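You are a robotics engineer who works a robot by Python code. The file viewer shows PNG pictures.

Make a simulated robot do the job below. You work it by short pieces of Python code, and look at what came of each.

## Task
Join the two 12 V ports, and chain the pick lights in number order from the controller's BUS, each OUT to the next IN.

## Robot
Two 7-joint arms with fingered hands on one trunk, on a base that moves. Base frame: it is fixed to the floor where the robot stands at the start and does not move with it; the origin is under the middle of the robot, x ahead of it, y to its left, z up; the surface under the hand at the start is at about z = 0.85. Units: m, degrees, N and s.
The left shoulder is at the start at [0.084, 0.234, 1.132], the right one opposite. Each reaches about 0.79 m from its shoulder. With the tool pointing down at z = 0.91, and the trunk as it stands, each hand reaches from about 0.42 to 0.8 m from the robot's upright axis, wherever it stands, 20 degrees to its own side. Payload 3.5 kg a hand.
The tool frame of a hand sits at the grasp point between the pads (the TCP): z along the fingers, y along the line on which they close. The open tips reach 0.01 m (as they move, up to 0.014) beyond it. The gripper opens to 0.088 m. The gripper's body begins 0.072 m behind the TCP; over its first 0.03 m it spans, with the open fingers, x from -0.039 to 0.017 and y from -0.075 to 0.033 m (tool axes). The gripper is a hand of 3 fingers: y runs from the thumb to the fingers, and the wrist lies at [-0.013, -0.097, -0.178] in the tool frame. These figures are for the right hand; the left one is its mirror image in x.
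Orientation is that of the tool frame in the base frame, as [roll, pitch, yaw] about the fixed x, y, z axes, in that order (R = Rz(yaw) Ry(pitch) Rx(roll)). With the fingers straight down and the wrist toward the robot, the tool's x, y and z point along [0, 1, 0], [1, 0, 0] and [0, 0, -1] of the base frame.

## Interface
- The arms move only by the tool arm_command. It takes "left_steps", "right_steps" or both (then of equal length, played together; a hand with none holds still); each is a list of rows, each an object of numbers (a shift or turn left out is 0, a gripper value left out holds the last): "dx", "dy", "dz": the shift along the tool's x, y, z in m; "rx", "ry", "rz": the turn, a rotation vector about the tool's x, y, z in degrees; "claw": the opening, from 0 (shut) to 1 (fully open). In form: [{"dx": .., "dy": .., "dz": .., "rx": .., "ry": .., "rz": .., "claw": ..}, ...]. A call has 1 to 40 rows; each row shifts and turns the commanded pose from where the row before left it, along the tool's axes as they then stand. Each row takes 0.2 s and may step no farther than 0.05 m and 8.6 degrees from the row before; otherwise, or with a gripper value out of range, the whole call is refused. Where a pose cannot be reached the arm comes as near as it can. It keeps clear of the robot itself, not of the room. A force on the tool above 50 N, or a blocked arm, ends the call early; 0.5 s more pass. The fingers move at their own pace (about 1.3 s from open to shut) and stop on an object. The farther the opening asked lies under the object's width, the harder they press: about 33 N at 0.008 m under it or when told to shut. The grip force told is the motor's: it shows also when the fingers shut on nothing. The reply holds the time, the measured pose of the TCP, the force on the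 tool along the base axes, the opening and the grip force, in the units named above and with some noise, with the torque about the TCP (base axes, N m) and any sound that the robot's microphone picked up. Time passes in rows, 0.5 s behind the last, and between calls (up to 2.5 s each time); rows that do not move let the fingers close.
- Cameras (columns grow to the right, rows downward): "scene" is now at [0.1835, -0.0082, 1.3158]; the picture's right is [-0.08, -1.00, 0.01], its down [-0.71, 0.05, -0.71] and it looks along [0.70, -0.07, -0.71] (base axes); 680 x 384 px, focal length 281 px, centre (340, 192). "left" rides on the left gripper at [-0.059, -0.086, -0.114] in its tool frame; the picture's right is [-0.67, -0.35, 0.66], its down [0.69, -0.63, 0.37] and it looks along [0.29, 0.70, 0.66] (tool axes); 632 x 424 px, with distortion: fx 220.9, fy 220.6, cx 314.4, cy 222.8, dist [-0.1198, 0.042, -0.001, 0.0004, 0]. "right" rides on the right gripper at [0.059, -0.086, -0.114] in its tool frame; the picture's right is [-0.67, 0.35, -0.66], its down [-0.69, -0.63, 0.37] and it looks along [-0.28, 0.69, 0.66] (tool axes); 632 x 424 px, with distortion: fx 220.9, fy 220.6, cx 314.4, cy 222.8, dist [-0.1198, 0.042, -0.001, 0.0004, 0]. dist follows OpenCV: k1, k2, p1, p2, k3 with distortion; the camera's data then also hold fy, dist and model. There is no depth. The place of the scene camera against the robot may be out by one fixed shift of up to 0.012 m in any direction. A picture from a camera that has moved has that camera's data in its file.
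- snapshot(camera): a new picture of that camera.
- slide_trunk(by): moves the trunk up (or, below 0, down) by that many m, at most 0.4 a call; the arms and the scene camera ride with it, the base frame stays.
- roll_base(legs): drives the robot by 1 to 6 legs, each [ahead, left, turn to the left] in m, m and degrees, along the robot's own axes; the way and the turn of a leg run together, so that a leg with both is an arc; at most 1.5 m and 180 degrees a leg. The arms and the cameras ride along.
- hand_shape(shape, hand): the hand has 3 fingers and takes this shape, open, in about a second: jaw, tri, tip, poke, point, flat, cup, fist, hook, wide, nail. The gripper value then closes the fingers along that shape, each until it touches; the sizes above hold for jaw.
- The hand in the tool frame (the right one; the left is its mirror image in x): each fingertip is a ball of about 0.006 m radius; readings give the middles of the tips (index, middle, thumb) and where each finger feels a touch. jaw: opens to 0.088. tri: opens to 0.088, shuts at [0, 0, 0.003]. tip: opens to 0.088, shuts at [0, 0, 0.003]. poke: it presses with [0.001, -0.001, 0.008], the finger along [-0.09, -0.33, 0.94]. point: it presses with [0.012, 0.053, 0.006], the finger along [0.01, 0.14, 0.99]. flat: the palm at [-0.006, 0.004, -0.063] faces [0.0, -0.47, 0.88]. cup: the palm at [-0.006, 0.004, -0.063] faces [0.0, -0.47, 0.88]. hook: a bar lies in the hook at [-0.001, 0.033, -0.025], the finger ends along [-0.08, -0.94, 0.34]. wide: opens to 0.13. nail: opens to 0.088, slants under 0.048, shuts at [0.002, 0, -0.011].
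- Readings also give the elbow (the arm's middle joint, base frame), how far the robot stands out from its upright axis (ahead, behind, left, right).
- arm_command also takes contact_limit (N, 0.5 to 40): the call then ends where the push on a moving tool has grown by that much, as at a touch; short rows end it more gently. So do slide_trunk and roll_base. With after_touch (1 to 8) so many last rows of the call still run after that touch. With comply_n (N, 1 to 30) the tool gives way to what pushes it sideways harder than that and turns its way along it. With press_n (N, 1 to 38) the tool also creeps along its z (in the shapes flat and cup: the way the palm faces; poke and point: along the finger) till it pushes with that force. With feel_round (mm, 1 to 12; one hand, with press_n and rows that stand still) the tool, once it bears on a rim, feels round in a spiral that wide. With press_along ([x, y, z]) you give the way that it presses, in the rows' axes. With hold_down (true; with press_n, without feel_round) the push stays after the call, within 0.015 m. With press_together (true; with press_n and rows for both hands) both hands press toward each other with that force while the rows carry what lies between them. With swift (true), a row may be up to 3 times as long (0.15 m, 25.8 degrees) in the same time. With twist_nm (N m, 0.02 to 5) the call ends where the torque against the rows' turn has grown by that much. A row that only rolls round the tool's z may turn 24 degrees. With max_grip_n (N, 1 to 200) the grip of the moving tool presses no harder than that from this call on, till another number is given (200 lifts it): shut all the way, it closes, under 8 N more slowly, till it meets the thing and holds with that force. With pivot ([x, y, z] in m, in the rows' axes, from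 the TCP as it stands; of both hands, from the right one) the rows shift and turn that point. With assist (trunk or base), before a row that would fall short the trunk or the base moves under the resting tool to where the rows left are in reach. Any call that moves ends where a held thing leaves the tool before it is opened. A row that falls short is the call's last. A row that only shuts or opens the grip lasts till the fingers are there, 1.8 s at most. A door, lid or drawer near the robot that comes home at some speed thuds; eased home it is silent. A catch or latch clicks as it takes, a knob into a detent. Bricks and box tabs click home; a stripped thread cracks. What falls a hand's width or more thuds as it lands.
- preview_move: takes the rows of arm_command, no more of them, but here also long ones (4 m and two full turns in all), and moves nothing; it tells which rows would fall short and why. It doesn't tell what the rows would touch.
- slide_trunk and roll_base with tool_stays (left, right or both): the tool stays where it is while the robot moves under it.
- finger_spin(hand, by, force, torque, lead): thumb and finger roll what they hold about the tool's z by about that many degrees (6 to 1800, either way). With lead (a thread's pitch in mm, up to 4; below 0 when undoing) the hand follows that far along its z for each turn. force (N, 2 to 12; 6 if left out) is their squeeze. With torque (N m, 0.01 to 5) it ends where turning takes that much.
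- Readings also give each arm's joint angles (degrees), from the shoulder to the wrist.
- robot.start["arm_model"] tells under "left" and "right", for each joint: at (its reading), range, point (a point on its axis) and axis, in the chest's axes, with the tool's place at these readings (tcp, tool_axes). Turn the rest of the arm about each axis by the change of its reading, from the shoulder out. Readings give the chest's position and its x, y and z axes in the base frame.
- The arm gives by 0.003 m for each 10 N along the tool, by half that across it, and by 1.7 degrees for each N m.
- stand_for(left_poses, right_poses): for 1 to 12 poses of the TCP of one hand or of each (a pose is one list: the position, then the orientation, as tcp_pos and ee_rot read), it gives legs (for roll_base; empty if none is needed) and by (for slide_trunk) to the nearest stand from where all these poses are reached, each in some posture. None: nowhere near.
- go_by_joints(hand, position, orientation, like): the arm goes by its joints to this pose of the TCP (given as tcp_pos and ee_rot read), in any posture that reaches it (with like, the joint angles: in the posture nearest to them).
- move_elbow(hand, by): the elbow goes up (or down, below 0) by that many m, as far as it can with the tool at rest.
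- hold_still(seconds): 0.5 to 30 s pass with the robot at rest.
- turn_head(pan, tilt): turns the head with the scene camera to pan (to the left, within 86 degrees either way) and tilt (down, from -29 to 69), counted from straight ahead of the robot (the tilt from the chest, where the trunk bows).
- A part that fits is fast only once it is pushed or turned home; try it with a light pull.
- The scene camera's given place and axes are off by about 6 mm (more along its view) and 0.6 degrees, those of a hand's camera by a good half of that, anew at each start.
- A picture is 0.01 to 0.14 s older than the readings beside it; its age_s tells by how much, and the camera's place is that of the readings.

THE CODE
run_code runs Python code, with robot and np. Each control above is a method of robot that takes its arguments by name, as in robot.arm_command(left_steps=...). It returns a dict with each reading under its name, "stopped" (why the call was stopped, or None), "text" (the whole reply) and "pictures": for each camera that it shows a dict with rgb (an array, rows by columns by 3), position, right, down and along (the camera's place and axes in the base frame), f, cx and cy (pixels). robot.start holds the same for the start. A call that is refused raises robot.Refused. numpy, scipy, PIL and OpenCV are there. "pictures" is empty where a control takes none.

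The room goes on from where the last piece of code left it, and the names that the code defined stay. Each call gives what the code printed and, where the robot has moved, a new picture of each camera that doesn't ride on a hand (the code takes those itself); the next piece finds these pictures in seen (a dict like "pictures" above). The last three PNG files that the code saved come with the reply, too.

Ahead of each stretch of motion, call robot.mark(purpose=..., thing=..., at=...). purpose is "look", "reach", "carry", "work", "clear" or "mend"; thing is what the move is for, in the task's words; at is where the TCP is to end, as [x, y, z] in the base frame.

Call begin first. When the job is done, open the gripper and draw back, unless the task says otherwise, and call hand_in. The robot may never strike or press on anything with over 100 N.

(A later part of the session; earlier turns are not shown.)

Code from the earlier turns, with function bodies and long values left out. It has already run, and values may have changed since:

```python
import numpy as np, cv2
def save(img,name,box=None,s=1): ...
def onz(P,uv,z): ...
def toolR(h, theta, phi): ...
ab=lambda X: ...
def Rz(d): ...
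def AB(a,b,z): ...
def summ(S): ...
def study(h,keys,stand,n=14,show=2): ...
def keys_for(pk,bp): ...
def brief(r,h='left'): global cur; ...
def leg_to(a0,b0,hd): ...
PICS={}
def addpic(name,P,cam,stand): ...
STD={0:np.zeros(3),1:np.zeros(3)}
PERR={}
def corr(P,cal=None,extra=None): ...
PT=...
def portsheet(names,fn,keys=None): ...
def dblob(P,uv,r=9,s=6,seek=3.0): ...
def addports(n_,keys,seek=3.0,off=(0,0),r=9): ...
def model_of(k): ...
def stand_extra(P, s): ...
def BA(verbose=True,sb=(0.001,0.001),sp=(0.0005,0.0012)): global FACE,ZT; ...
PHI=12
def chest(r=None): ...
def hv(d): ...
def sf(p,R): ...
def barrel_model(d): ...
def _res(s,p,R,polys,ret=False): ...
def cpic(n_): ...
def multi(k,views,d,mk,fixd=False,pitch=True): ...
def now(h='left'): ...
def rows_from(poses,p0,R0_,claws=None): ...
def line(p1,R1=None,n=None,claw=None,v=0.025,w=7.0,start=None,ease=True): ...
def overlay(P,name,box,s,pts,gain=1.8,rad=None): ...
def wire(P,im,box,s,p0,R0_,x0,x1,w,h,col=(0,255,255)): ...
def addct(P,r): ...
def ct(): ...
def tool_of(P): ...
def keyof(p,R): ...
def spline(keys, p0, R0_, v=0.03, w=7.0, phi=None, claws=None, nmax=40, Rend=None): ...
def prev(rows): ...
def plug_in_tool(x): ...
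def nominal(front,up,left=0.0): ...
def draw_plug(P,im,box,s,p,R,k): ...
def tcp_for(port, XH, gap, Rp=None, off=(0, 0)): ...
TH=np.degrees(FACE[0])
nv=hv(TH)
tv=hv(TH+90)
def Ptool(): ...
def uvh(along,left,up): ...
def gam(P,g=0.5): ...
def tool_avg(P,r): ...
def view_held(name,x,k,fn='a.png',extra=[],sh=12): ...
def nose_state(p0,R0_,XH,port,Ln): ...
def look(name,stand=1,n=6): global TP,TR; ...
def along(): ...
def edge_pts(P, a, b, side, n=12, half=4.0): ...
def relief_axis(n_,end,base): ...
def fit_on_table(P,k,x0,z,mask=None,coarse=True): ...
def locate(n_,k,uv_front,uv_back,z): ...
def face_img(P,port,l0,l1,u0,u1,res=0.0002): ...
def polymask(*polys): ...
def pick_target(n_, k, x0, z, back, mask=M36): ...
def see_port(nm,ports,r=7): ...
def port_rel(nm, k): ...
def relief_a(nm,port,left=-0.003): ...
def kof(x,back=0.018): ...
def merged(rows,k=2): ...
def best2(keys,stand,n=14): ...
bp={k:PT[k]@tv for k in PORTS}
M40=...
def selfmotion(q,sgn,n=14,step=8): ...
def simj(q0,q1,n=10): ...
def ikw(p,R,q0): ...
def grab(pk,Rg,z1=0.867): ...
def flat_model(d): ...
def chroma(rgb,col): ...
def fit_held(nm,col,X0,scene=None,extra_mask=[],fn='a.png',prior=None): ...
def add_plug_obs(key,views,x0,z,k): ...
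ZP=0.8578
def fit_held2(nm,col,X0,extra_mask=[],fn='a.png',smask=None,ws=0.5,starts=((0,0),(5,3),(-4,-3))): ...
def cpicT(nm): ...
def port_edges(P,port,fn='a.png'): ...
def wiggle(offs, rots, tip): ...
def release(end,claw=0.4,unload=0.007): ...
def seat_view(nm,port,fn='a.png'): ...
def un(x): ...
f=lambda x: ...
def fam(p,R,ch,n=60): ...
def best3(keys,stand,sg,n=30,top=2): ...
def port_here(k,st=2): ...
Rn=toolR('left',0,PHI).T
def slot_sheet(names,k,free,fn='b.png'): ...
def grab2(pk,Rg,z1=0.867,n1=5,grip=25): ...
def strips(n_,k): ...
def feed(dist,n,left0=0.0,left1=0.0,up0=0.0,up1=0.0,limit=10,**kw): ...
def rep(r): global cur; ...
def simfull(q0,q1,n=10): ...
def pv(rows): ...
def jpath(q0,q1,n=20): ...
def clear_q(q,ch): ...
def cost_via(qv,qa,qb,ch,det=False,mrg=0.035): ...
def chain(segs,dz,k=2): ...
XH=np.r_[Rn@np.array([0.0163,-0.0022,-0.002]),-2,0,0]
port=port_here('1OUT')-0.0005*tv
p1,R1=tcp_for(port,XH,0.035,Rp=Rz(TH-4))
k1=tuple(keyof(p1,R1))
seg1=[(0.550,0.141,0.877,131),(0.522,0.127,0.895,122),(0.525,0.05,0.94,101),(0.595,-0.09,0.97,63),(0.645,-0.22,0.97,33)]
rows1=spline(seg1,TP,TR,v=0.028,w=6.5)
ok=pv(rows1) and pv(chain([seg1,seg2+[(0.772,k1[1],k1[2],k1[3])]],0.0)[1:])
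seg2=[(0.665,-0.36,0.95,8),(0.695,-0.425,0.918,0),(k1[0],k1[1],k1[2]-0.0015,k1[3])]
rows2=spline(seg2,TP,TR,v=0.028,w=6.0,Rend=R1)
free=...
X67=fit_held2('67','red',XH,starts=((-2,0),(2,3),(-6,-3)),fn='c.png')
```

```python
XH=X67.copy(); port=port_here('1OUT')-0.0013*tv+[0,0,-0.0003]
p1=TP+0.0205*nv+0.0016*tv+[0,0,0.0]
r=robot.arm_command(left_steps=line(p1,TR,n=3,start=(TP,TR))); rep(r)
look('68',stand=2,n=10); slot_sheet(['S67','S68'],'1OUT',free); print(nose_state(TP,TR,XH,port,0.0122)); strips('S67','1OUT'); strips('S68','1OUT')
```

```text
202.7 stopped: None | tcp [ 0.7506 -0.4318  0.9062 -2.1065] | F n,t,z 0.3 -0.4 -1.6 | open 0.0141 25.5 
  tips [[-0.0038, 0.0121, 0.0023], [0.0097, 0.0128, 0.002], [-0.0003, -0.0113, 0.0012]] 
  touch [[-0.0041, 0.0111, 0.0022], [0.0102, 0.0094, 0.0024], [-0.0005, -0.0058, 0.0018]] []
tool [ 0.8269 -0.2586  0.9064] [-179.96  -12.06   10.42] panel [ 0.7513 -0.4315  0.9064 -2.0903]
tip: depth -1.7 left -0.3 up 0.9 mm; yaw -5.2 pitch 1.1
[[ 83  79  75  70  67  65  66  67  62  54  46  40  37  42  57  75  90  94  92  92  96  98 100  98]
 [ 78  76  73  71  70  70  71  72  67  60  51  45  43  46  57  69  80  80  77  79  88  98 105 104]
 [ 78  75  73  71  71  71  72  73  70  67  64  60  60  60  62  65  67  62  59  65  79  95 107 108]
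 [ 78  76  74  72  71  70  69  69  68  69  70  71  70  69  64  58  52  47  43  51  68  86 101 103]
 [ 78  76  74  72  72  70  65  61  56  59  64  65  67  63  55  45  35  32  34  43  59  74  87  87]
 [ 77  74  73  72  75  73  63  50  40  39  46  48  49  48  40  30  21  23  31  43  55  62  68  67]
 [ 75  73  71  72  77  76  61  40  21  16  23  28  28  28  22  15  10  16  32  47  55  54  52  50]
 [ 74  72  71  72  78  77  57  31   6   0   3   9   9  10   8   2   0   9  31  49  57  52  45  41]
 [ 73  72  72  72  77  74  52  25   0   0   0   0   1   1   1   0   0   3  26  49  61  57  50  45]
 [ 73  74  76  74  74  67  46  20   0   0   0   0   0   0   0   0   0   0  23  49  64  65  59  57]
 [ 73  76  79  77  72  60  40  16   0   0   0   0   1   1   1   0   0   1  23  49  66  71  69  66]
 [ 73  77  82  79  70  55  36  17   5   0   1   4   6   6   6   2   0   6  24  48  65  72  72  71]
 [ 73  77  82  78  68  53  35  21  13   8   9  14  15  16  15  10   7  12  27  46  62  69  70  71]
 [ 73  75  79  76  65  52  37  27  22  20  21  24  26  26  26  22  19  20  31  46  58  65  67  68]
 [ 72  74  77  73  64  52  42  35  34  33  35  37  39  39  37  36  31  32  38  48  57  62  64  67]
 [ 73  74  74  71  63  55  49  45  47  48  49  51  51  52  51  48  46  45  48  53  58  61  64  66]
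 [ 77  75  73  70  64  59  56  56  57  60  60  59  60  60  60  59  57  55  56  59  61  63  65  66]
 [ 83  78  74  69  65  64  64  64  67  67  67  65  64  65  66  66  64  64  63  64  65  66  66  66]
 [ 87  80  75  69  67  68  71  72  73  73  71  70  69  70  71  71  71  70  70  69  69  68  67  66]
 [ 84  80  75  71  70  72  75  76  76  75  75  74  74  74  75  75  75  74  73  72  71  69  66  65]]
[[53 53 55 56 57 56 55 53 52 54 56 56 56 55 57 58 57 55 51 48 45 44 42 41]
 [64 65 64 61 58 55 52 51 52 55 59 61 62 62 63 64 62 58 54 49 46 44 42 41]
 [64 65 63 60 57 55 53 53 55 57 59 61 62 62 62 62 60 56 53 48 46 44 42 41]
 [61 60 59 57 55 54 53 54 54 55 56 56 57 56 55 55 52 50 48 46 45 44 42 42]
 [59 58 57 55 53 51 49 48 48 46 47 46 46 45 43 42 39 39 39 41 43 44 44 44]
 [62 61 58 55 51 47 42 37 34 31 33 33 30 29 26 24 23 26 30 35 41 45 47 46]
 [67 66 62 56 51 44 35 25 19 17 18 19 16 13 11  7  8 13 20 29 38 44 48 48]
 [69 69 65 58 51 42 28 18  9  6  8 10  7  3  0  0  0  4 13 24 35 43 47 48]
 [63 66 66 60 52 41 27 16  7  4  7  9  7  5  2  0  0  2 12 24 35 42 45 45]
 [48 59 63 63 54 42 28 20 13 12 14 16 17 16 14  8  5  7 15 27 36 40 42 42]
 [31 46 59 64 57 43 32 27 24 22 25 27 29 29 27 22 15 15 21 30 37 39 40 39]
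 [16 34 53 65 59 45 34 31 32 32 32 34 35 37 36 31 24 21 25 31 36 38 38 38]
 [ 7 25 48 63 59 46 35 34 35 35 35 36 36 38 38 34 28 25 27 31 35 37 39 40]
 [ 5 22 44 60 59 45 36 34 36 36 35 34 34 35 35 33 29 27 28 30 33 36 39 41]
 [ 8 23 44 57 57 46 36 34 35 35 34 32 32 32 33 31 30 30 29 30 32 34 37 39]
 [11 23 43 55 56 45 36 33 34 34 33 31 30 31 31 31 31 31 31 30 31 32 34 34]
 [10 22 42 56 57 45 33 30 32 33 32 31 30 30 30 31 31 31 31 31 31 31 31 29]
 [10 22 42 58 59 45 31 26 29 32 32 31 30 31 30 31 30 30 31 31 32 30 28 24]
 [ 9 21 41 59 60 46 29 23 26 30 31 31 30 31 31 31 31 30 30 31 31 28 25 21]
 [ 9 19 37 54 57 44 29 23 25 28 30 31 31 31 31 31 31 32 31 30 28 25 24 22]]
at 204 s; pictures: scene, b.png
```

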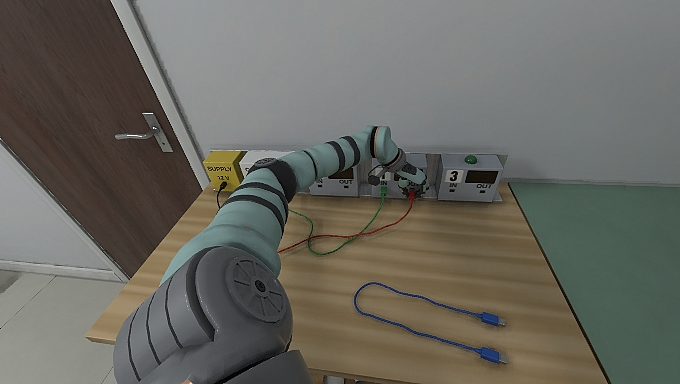

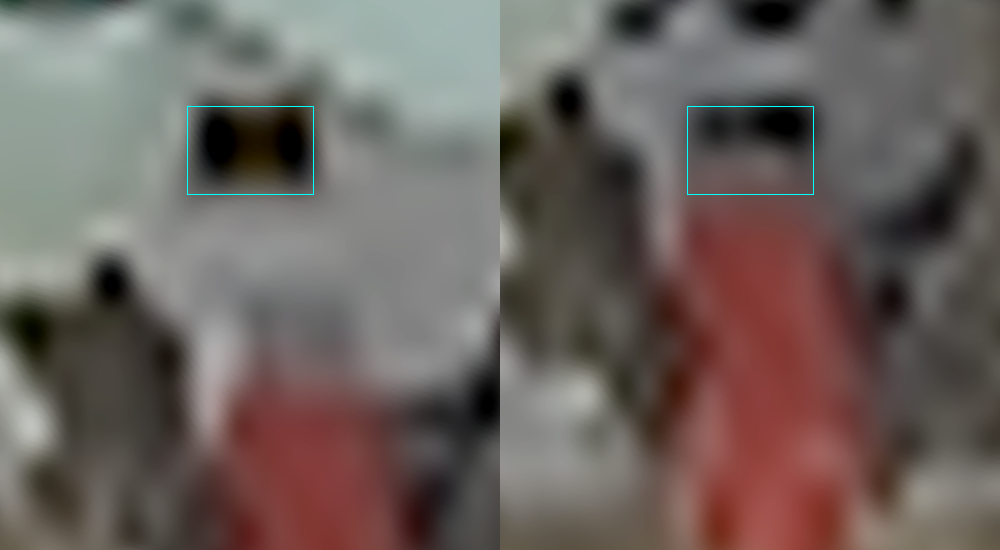

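```python
p1=TP+0.0008*nv-0.0015*tv+[0,0,0.0007]
r=robot.arm_command(left_steps=line(p1,TR,n=1,start=(TP,TR))); rep(r)
look('69',stand=2,n=10); slot_sheet(['S68','S69'],'1OUT',free); print(nose_state(TP,TR,XH,port,0.0122)); strips('S69','1OUT')
```

```text
205.8 stopped: None | tcp [ 0.7537 -0.4314  0.9058 -2.1065] | F n,t,z -0.1 -1.4 -0.6 | open 0.0136 25.0 
  tips [[-0.0035, 0.0121, 0.0017], [0.0114, 0.0133, 0.0028], [0.0011, -0.0096, 0.0008]] 
  touch [[-0.0034, 0.0102, 0.0025], [0.0109, 0.0097, 0.0028], [0.0009, -0.0058, 0.0013]] []
tool [ 0.8286 -0.2585  0.9059] [-179.94  -12.09   10.45] panel [ 0.753  -0.4318  0.9059 -2.0587]
tip: depth 0.0 left -0.6 up 0.4 mm; yaw -5.1 pitch 1.2
[[53 49 46 49 53 55 56 56 56 56 58 59 61 60 59 58 55 52 50 46 44 42 40 39]
 [67 63 58 56 54 52 52 52 54 57 60 63 65 65 64 62 59 56 52 47 44 42 40 40]
 [71 68 62 58 54 51 49 50 52 55 59 61 62 61 61 60 57 54 51 47 44 42 41 40]
 [68 67 62 57 52 48 46 48 50 51 53 54 54 55 54 53 51 49 47 44 43 42 42 40]
 [61 63 60 56 49 43 41 43 45 44 44 45 45 46 45 45 43 41 40 39 41 42 43 42]
 [50 56 57 53 46 37 35 36 38 37 33 33 34 37 38 35 33 31 31 33 38 42 45 44]
 [39 46 51 49 42 32 29 31 32 29 23 21 24 27 29 26 22 22 23 27 34 41 46 45]
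 [27 36 45 46 39 30 26 27 27 23 17 13 16 20 22 19 14 15 17 22 31 38 44 45]
 [18 28 40 45 41 31 26 26 26 21 16 13 14 17 18 16 12 13 17 22 30 35 40 43]
 [14 25 40 47 44 38 32 31 28 24 21 19 19 19 19 17 15 16 19 24 30 33 35 40]
 [15 26 40 49 50 45 41 36 32 28 28 28 26 24 22 20 19 20 24 28 31 31 31 36]
 [17 27 41 51 54 51 46 40 34 31 32 33 31 28 24 22 22 24 27 30 31 31 30 33]
 [17 27 41 52 56 53 47 40 33 29 31 33 32 29 26 24 25 26 28 30 32 31 31 32]
 [16 27 42 53 56 51 44 36 30 26 28 30 31 29 27 27 27 28 29 30 31 32 33 33]
 [15 26 41 53 55 48 39 32 27 24 24 27 28 29 29 29 29 30 30 31 31 32 33 31]
 [15 24 37 49 51 47 39 33 27 23 23 25 28 29 30 31 31 31 31 31 31 30 30 28]
 [15 21 31 40 45 46 44 37 30 23 22 26 29 30 31 31 31 30 30 31 31 29 27 24]
 [15 18 23 30 37 45 49 45 34 24 23 27 30 31 31 31 31 30 30 31 30 28 24 20]
 [16 17 17 19 29 43 52 50 38 27 25 28 31 32 32 32 31 30 30 31 31 27 22 18]
 [18 17 13 12 20 37 49 50 40 29 26 28 31 32 33 33 32 31 31 31 31 27 22 18]]
at 206 s; pictures: scene, b.png
```

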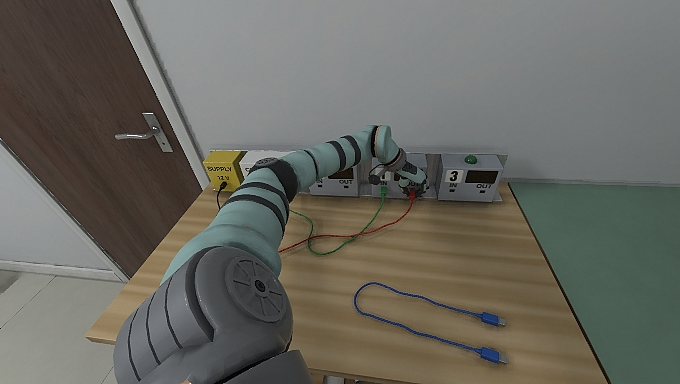

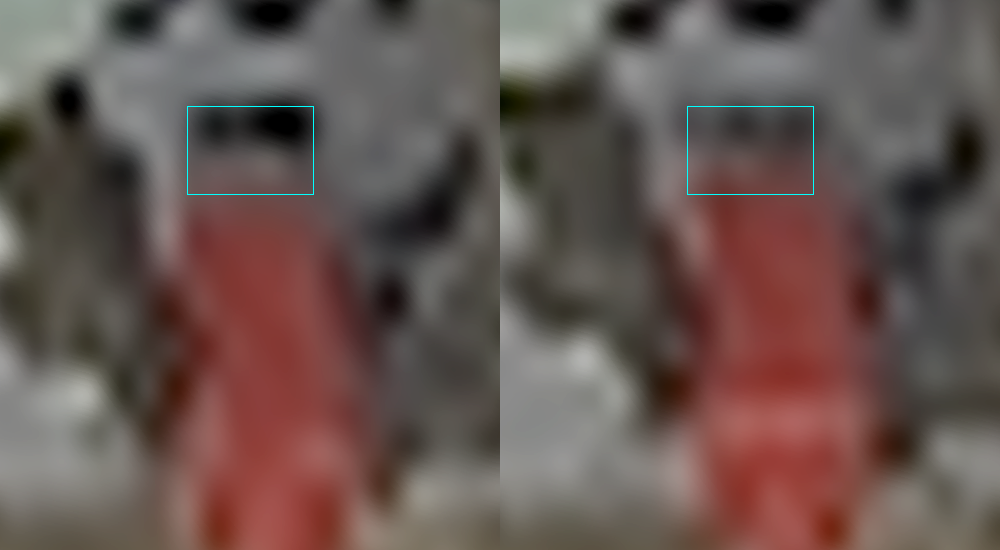

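```python
robot.mark(purpose='work',thing='press red plug into OUT of pick light 1',at=[float(v) for v in TP+0.015*nv])
a_start=TP@nv
r=feed(0.008,7,left0=0.0,left1=0.0007,up0=0,up1=-0.0005,limit=10)
look('70',stand=2); slot_sheet(['S69','S70'],'1OUT',free); print(nose_state(TP,TR,XH,port,0.0122)); view_held('70',XH,'flat',sh=16,extra=[port])
```

```text
207.5 stopped: None | tcp [ 0.7591 -0.4321  0.9074 -2.0065] | F n,t,z -5.6 -0.1 0.5 | open 0.0136 24.9 
  tips [[-0.0036, 0.0126, 0.0022], [0.0103, 0.0135, 0.0035], [-0.0003, -0.0095, 0.0016]] 
  touch [[-0.0035, 0.01, 0.0016], [0.0091, 0.0089, 0.0035], [0.0001, -0.0061, 0.0019]] []
tool [ 0.8348 -0.2585  0.9076] [179.87 -12.12  10.46] panel [ 0.759  -0.4331  0.9076 -2.0448]
tip: depth 6.1 left -2.0 up 2.1 mm; yaw -5.1 pitch 1.2
at 207 s; pictures: scene, b.png, a.png
```

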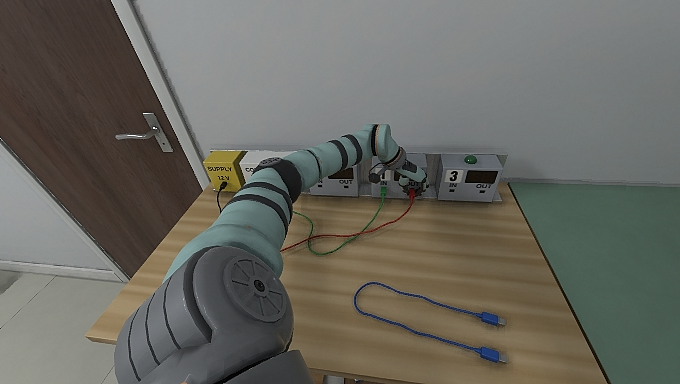

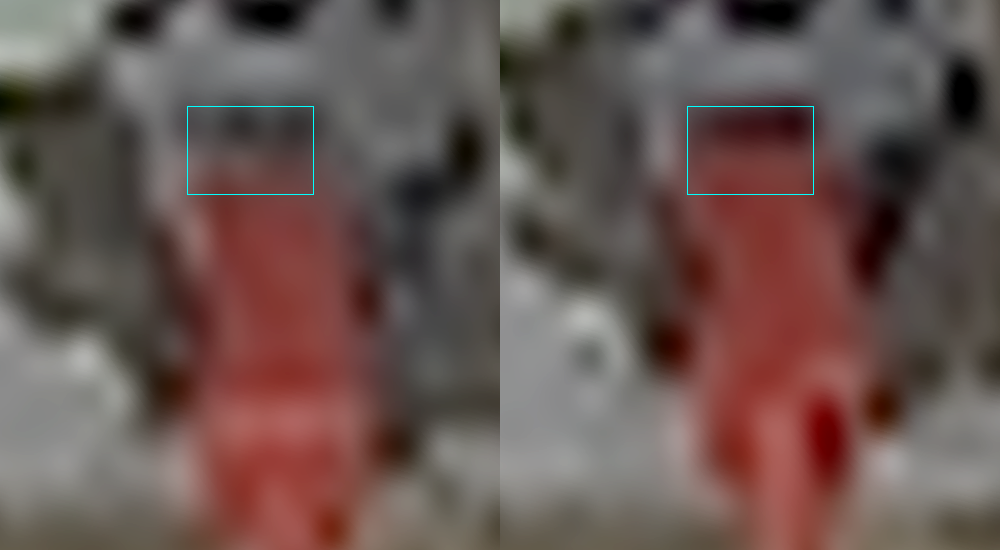

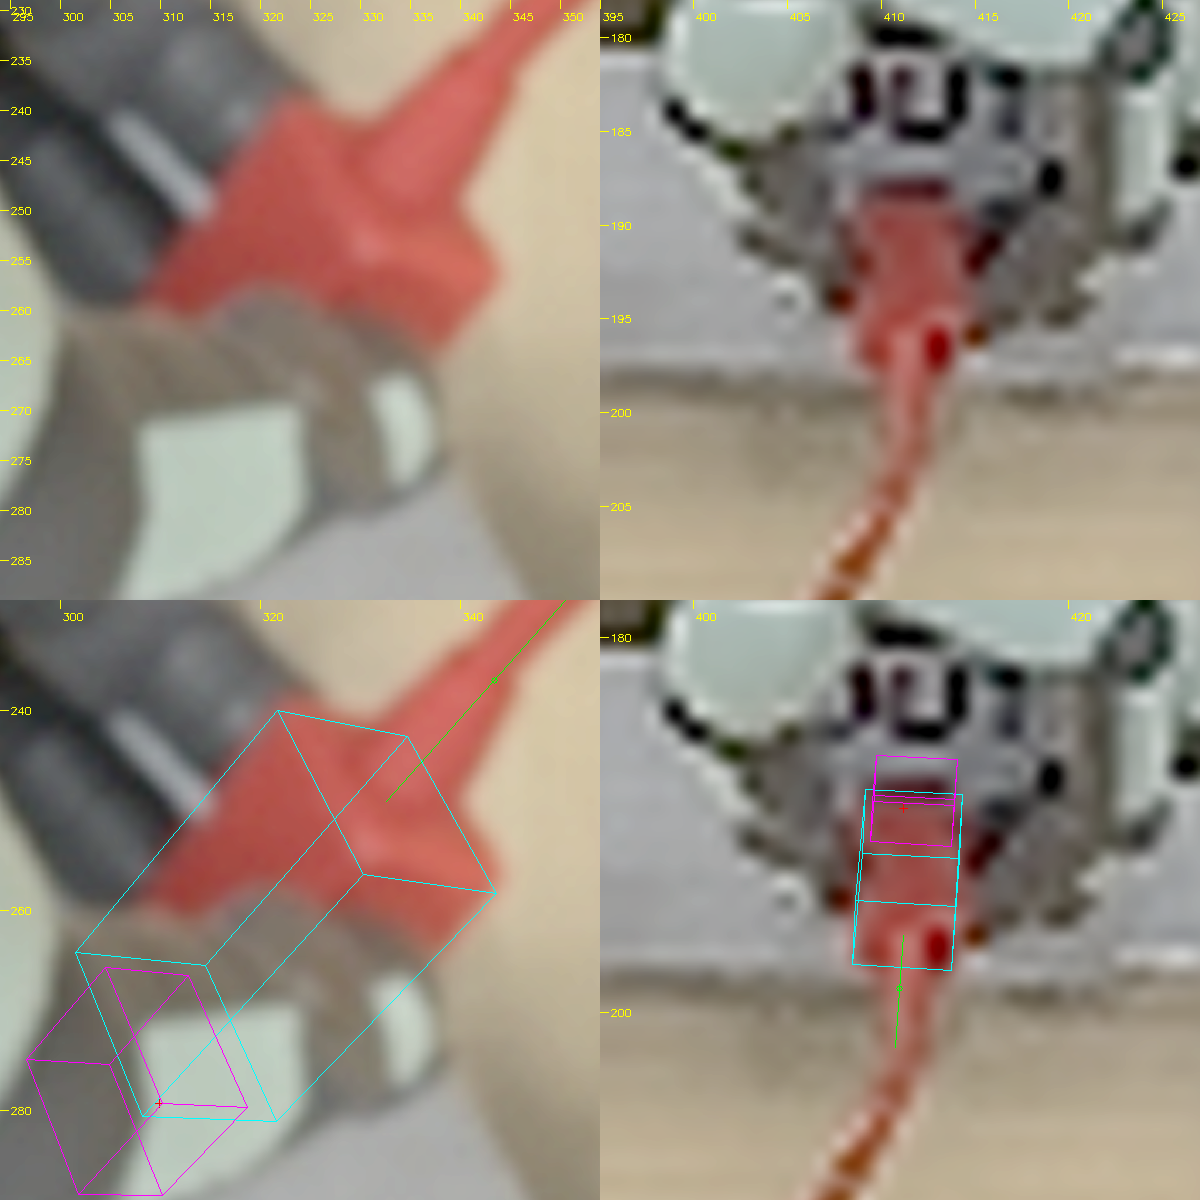

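```python
r=feed(0.012,8,left0=0.0,left1=0.0004,up0=-0.0006,up1=-0.002,limit=12)
look('71',stand=2); print(nose_state(TP,TR,XH,port,0.0122)); view_held('71',XH,'flat',sh=16,extra=[port])
```

```text
209.5 stopped: None | tcp [ 0.7676 -0.4318  0.9061 -2.1065] | F n,t,z -11.0 -0.7 1.8 | open 0.014 25.0 
  tips [[-0.0058, 0.0132, 0.0027], [0.0098, 0.0133, 0.0027], [-0.0031, -0.0091, 0.0012]] 
  touch [[-0.0061, 0.0103, 0.0033], [0.0098, 0.0103, 0.0023], [-0.0027, -0.0053, 0.001]] ['heard: snap']
tool [ 0.8434 -0.2558  0.9067] [179.88 -11.97  10.37] panel [ 0.768  -0.4324  0.9067 -2.1362]
tip: depth 15.0 left -1.2 up 1.2 mm; yaw -5.2 pitch 1.1
at 210 s; pictures: scene, a.png
```

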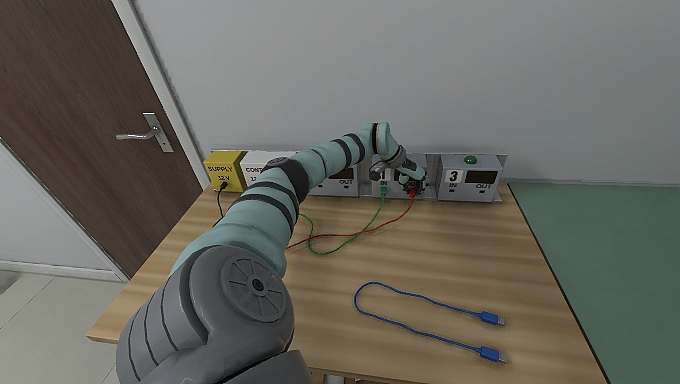

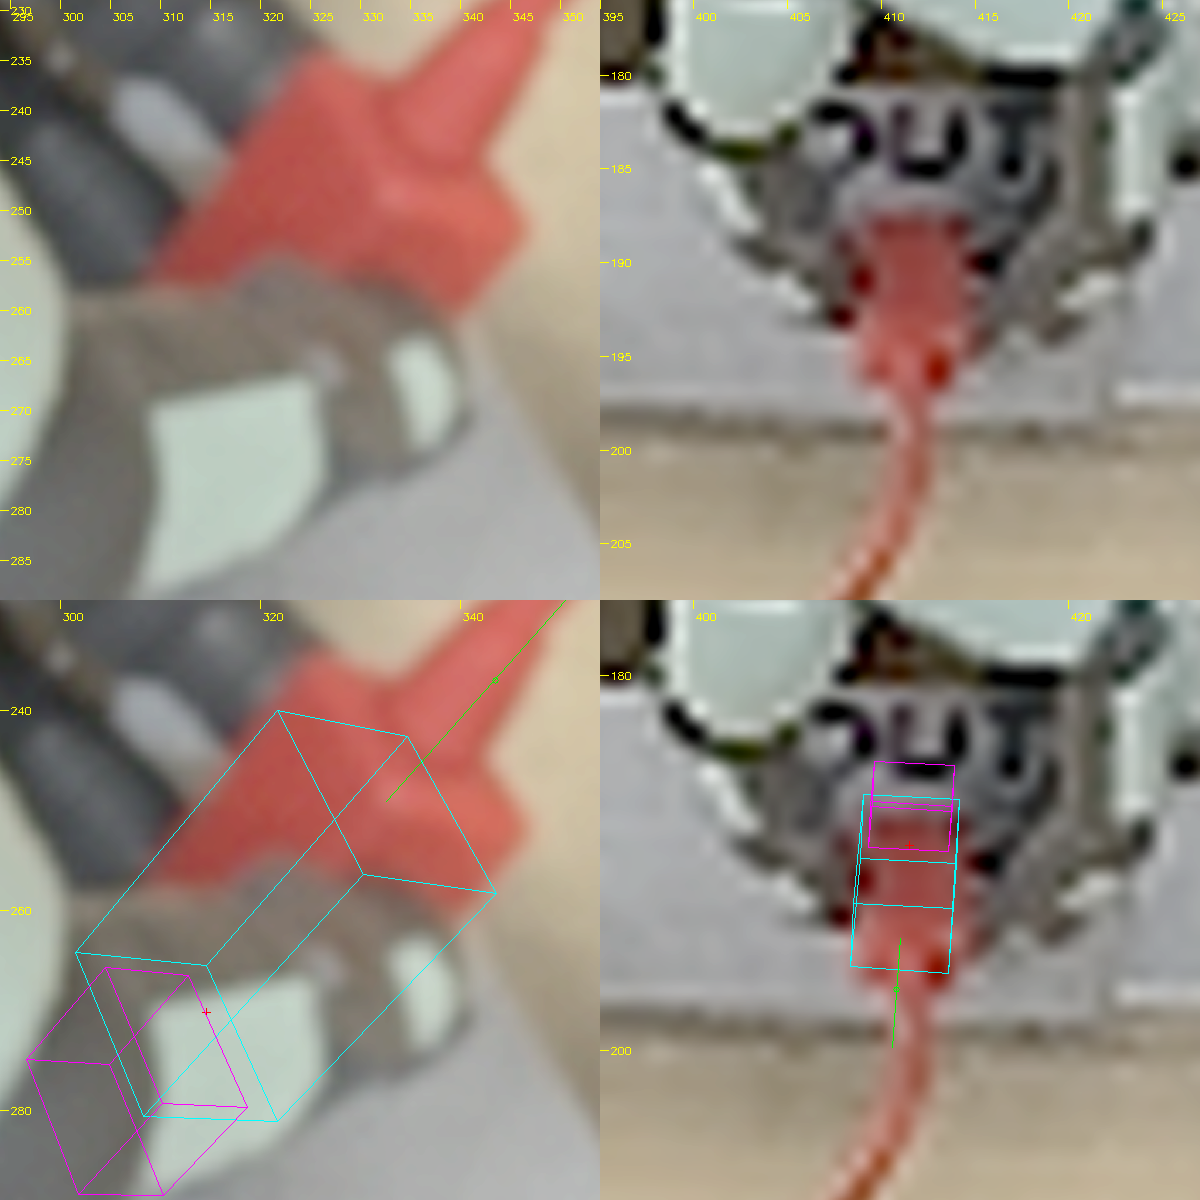

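```python
end=(0.71,bp['1OUT']+0.012,0.965,-3)
robot.mark(purpose='clear',thing='red plug in OUT of pick light 1',at=[float(v) for v in AB(*end[:3])])
r=robot.arm_command(left_steps=release(end,unload=0.006)); brief(r)
look('72',stand=2); seat_view('72',port_here('1OUT')); save(gam(PICS['S72'],0.7)['rgb'],'b.png',box=(180,140,480,330),s=5)
```

```text
{'stopped': None, 'time_s': 213.6, 'left_tcp_pos': [0.7896, -0.2561, 0.9624], 'left_ee_rot': [-179.9, -12.1, 9.7], 'left_wrist_force': [1.1, -0.2, 0.3], 'left_ft_torque': [-0.03, -0.01, -0.02], 'left_opening': 0.0348, 'left_finger_force': 0.1, 'left_joint angles': [34.8, 79.5, -30.3, 80.2, -94.4, 61.1, 112.7], 'left_elbow': [0.5077, -0.002, 1.1636]}
   left joints allow a turn about the tool's z of : [320.0, -30.0]
tool [ 0.7891 -0.2567  0.9623] [-179.97  -12.1     9.73] panel [ 0.7148 -0.4215  0.9623 -2.7717]
at 214 s; pictures: scene, a.png, b.png
```

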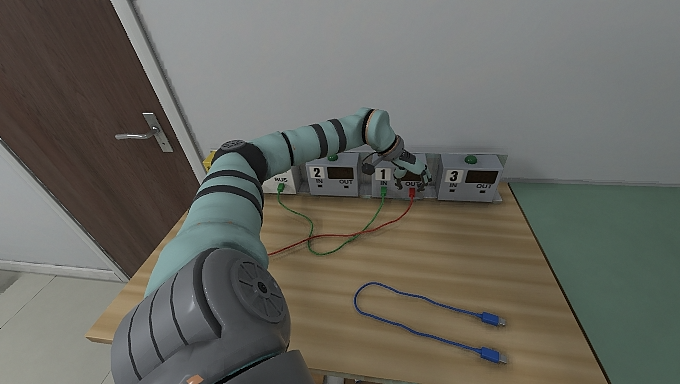

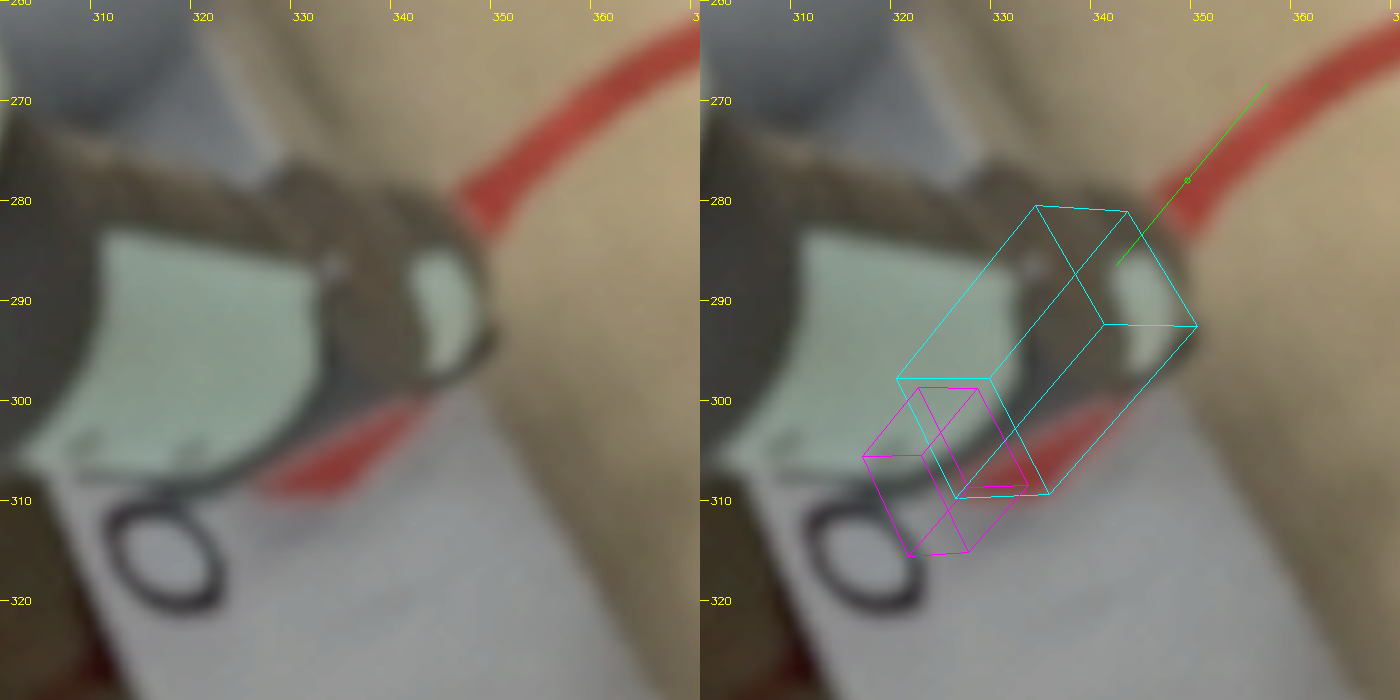

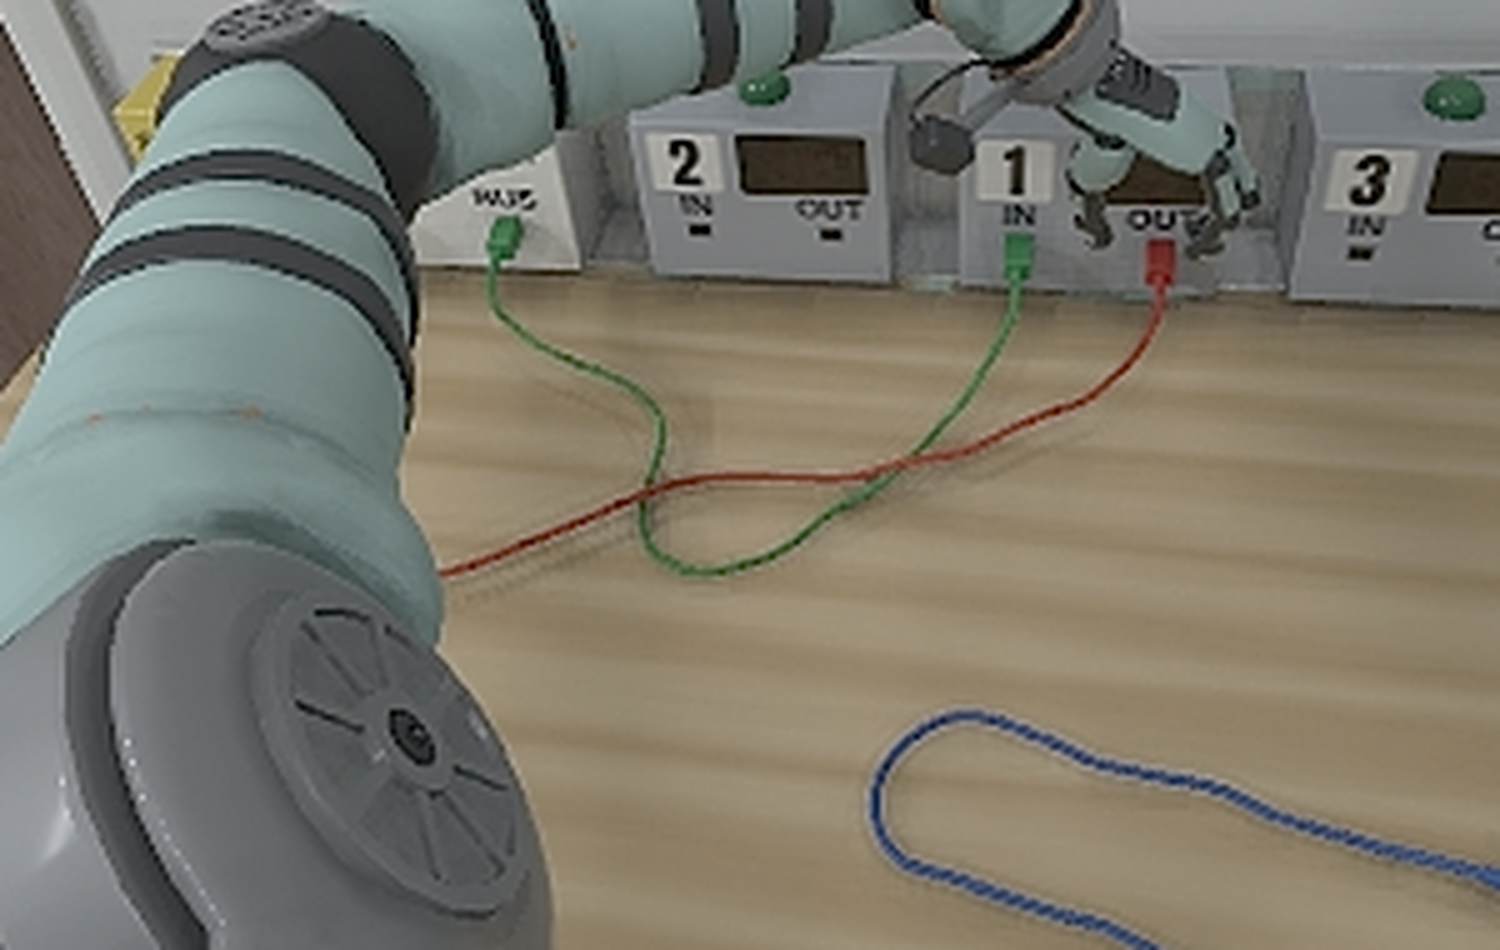

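```python
P=cpic('S72'); px=lambda x,y:(180+(x+0.5)/5-0.5,140+(y+0.5)/5-0.5)
pts=[AB(0.746,-0.4345,0.904)]+[onz(P,px(*uv),z) for uv,z in (((1150,340),0.89),((1090,398),0.875),((960,452),0.866),((840,478),0.863),((700,480),0.866),((560,530),0.866),((440,573),0.865))]
print(np.array([ab(p) for p in pts]).round(3)); L=np.linalg.norm(np.diff(pts,axis=0),axis=1).sum(); print(L)
P=cpic('S35'); q=[onz(P,(u/2,v/2),0.855) for u,v in ((338,503),(390,465),(440,425),(460,402),(500,377),(530,378),(538,395),(510,428),(465,463),(430,495),(378,538))]
print(np.array([ab(p) for p in q]).round(3),np.linalg.norm(np.diff(q,axis=0),axis=1).sum())
save(gam(PICS['L72'],0.7)['rgb'],'a.png',s=2)
```

```text
[[ 0.746 -0.434  0.904]
 [ 0.718 -0.428  0.89 ]
 [ 0.686 -0.396  0.875]
 [ 0.649 -0.328  0.866]
 [ 0.628 -0.267  0.863]
 [ 0.617 -0.194  0.866]
 [ 0.577 -0.128  0.866]
 [ 0.546 -0.074  0.865]]
0.4359117747533015
[[ 0.581  0.13   0.855]
 [ 0.617  0.081  0.855]
 [ 0.66   0.028  0.855]
 [ 0.692  0.006  0.855]
 [ 0.72  -0.043  0.855]
 [ 0.705 -0.08   0.855]
 [ 0.671 -0.088  0.855]
 [ 0.628 -0.053  0.855]
 [ 0.592 -0.002  0.855]
 [ 0.56   0.033  0.855]
 [ 0.523  0.081  0.855]] 0.5247062505733813
at 214 s; pictures: a.png
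```

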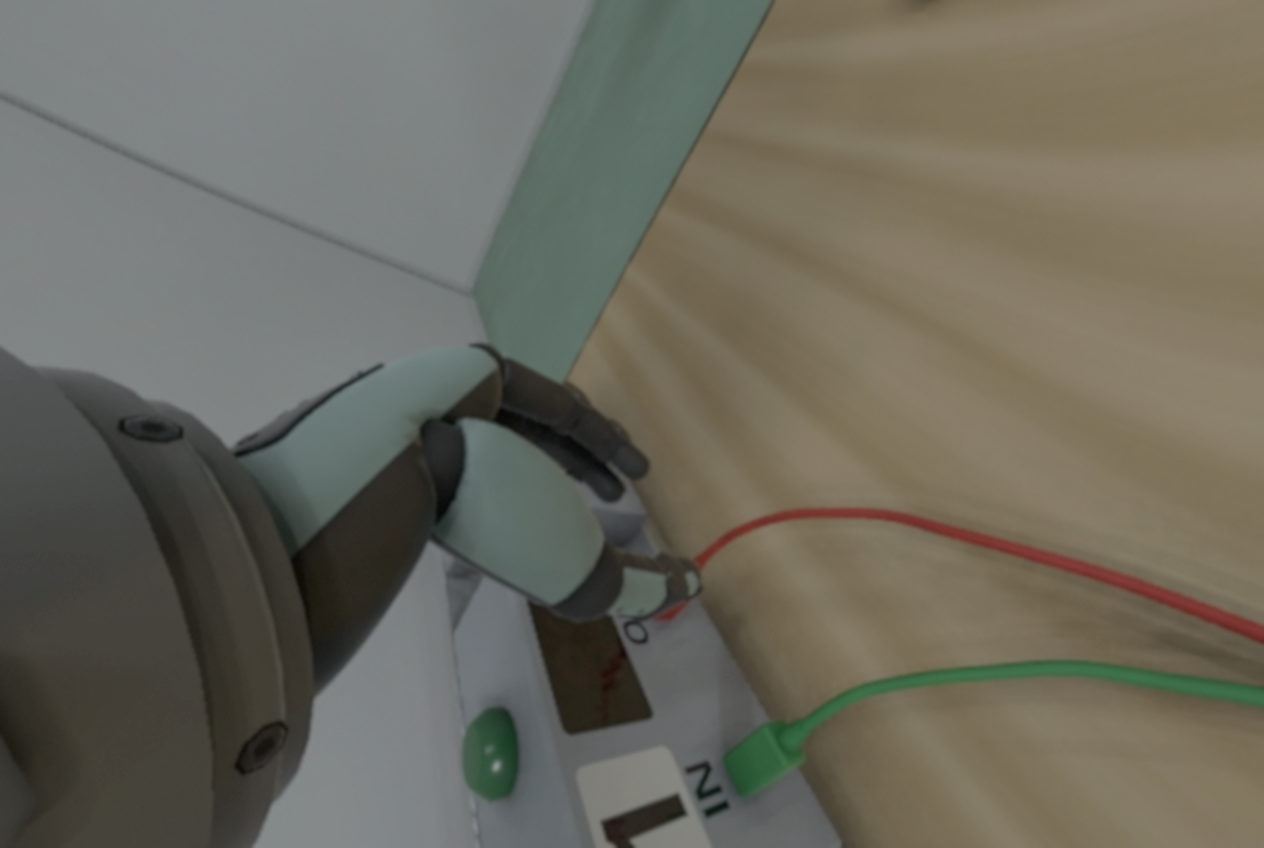

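```python
segB=[(0.68,-0.28,0.97,15),(0.61,-0.12,0.96,62),(0.535,-0.005,0.925,100)]
segD=[(0.525,0.01,0.89,102),(0.59,-0.06,0.93,70),(0.68,-0.15,0.925,15),(0.735,bp['2IN'],0.906,-2),(0.772,bp['2IN'],0.906,-2)]
rowsB=spline(segB,TP,TR,v=0.035,w=7.0)
ok=pv(rowsB); pv(chain([segB,[(0.515,0.02,0.892,105),(0.515,0.02,0.858,105)],segD],0.0)[1:])
if ok:
    robot.mark(purpose='reach',thing='free plug of the red cable',at=[float(v) for v in AB(0.515,0.02,0.858)])
    r=robot.arm_command(left_steps=rowsB); brief(r)
    look('73',stand=2); save(gam(PICS['L73'],0.7)['rgb'],'a.png',s=2)
```

```text
20 every row is in reach
24 every row is in reach
{'stopped': None, 'time_s': 218.3, 'left_tcp_pos': [0.5247, 0.1119, 0.9271], 'left_ee_rot': [-179.9, -11.8, 112.2], 'left_wrist_force': [0.7, -0.5, 0.1], 'left_ft_torque': [0.0, -0.04, 0.02], 'left_opening': 0.035, 'left_finger_force': 0.0, 'left_joint angles': [43.0, 136.6, -112.3, 129.2, 15.9, -38.3, 136.5], 'left_elbow': [0.3354, 0.0657, 1.3694]}
   left joints allow a turn about the tool's z of : [320.0, -60.0]
tool [0.5246 0.1123 0.9261] [-179.94  -11.81  112.23] panel [ 0.5364 -0.004   0.9261 99.7278]
at 218 s; pictures: scene, a.png
```

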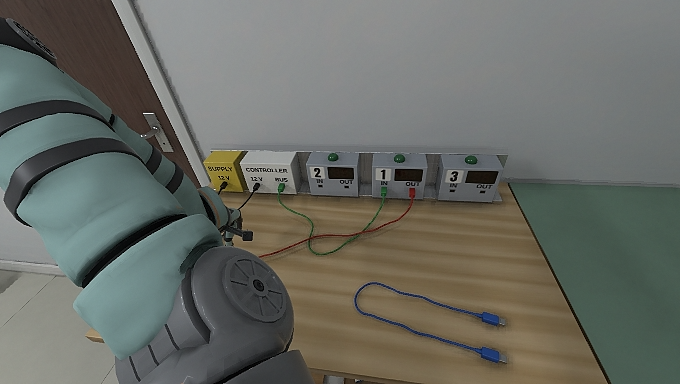

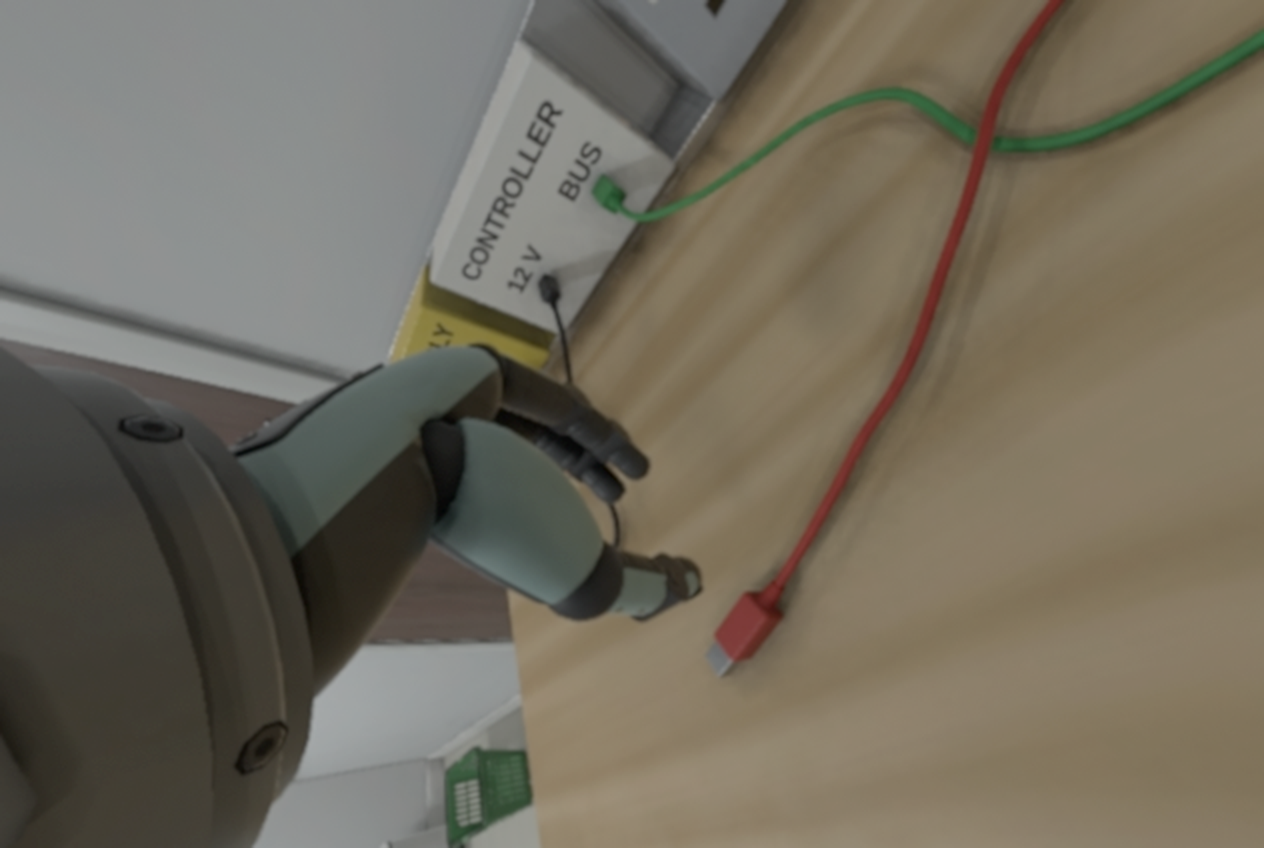

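```python
P=cpicT('73'); f=onz(P,(366,323),ZP); b=onz(P,(382,304),ZP); x0=np.array([f[0],f[1],np.degrees(np.arctan2(*(f-b)[1::-1]))])
x,e,it=fit_on_table(P,'red',x0,ZP); print(x,e)
x73,pk=pick_target('73','red',x,ZP,0.0165,M40); kB0=keyof(pk,toolR('left',x73[2],PHI)); print(kB0)
```

```text
[  0.48218012   0.14354267 123.35671367] 3.3033374715928296
front [  0.4822   0.1435 123.3702] shift [-0. -0.] 0.0 res 3.3
[  0.5076882    0.02028636   0.8578     110.86361276]
at 218 s; pictures: a.png
```

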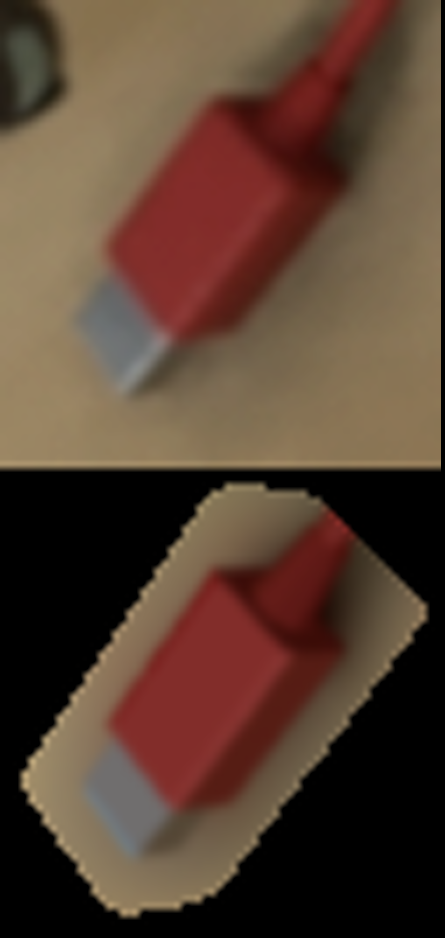

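```python
Rg=toolR('left',x73[2]+2.5,PHI); ph=np.r_[pk[:2],0.888]
rows=line(ph,Rg,v=0.015,w=5,start=(TP,TR))
segD=[(0.512,0.015,0.885,110),(0.58,-0.06,0.93,72),(0.675,-0.15,0.925,15),(0.735,bp['2IN'],0.906,-2),(0.772,bp['2IN'],0.906,-2)]
ok=pv(rows) and pv(chain([[tuple(keyof(ph,Rg)),(kB0[0],kB0[1],0.857,kB0[3]+2.5)],segD],0.0)[1:])
if ok:
    r=robot.arm_command(left_steps=rows); brief(r)
    look('74',stand=2); x74,pk=pick_target('74','red',x73,ZP,0.0165,M40)
    if np.linalg.norm(x74[:2]-x73[:2])<0.004:
        Rg=toolR('left',x74[2]+2.5,PHI); pk2=pk+0.001*hv(x74[2]+90)
        r=grab2(pk2,Rg,n1=4)
        look('75',stand=2); view_held('75',nominal(0.016,-0.002,-0.001),'flat',sh=20,fn='b.png')
```

```text
5 every row is in reach
14 every row is in reach
{'stopped': None, 'time_s': 219.7, 'left_tcp_pos': [0.4905, 0.1303, 0.8888], 'left_ee_rot': [-179.9, -12.5, 126.0], 'left_wrist_force': [-0.2, 0.7, -0.2], 'left_ft_torque': [-0.01, 0.03, 0.04], 'left_opening': 0.035, 'left_finger_force': 0.0, 'left_joint angles': [45.7, 129.8, -121.4, 128.1, 20.2, -48.8, 151.1], 'left_elbow': [0.3583, 0.0728, 1.3458]}
   left joints allow a turn about the tool's z of : [50.0, -40.0]
tool [0.4905 0.1297 0.8883] [-179.9   -12.43  126.01] panel [  0.5069   0.0204   0.8883 113.5061]
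front [  0.4836   0.1433 121.3133] shift [ 1.4 -0.3] -2.1 res 3.7
{'stopped': None, 'time_s': 224.0, 'left_tcp_pos': [0.492, 0.1278, 0.8619], 'left_ee_rot': [180.0, -11.9, 123.6], 'left_wrist_force': [0.8, 0.3, 0.5], 'left_ft_torque': [0.01, -0.01, 0.0], 'left_opening': 0.0154, 'left_finger_force': 25.0, 'left_joint angles': [47.4, 123.7, -126.6, 125.2, 13.2, -50.7, 159.0], 'left_elbow': [0.3824, 0.076, 1.325]}
   left_mean force : [-0.1, -0.22, 0.2]
   left_touch : [[-0.0047, 0.0107, 0.0036], [0.0101, 0.0107, 0.0017], [-0.0005, -0.0052, 0.0005]]
   right_mean force : [-0.06, 0.01, 0.18]
   left joints allow a turn about the tool's z of : [40.0, -30.0]
   a touch in row 9; it went on from row 10 : 
[[-0.0059, 0.0137, 0.003], [0.0097, 0.0153, 0.0019], [-0.0002, -0.0089, 0.0012]]
tool [0.491  0.128  0.8621] [180.   -11.95 123.63] panel [  0.5071   0.0187   0.8621 111.1199]
at 224 s; pictures: scene, a.png, b.png
```

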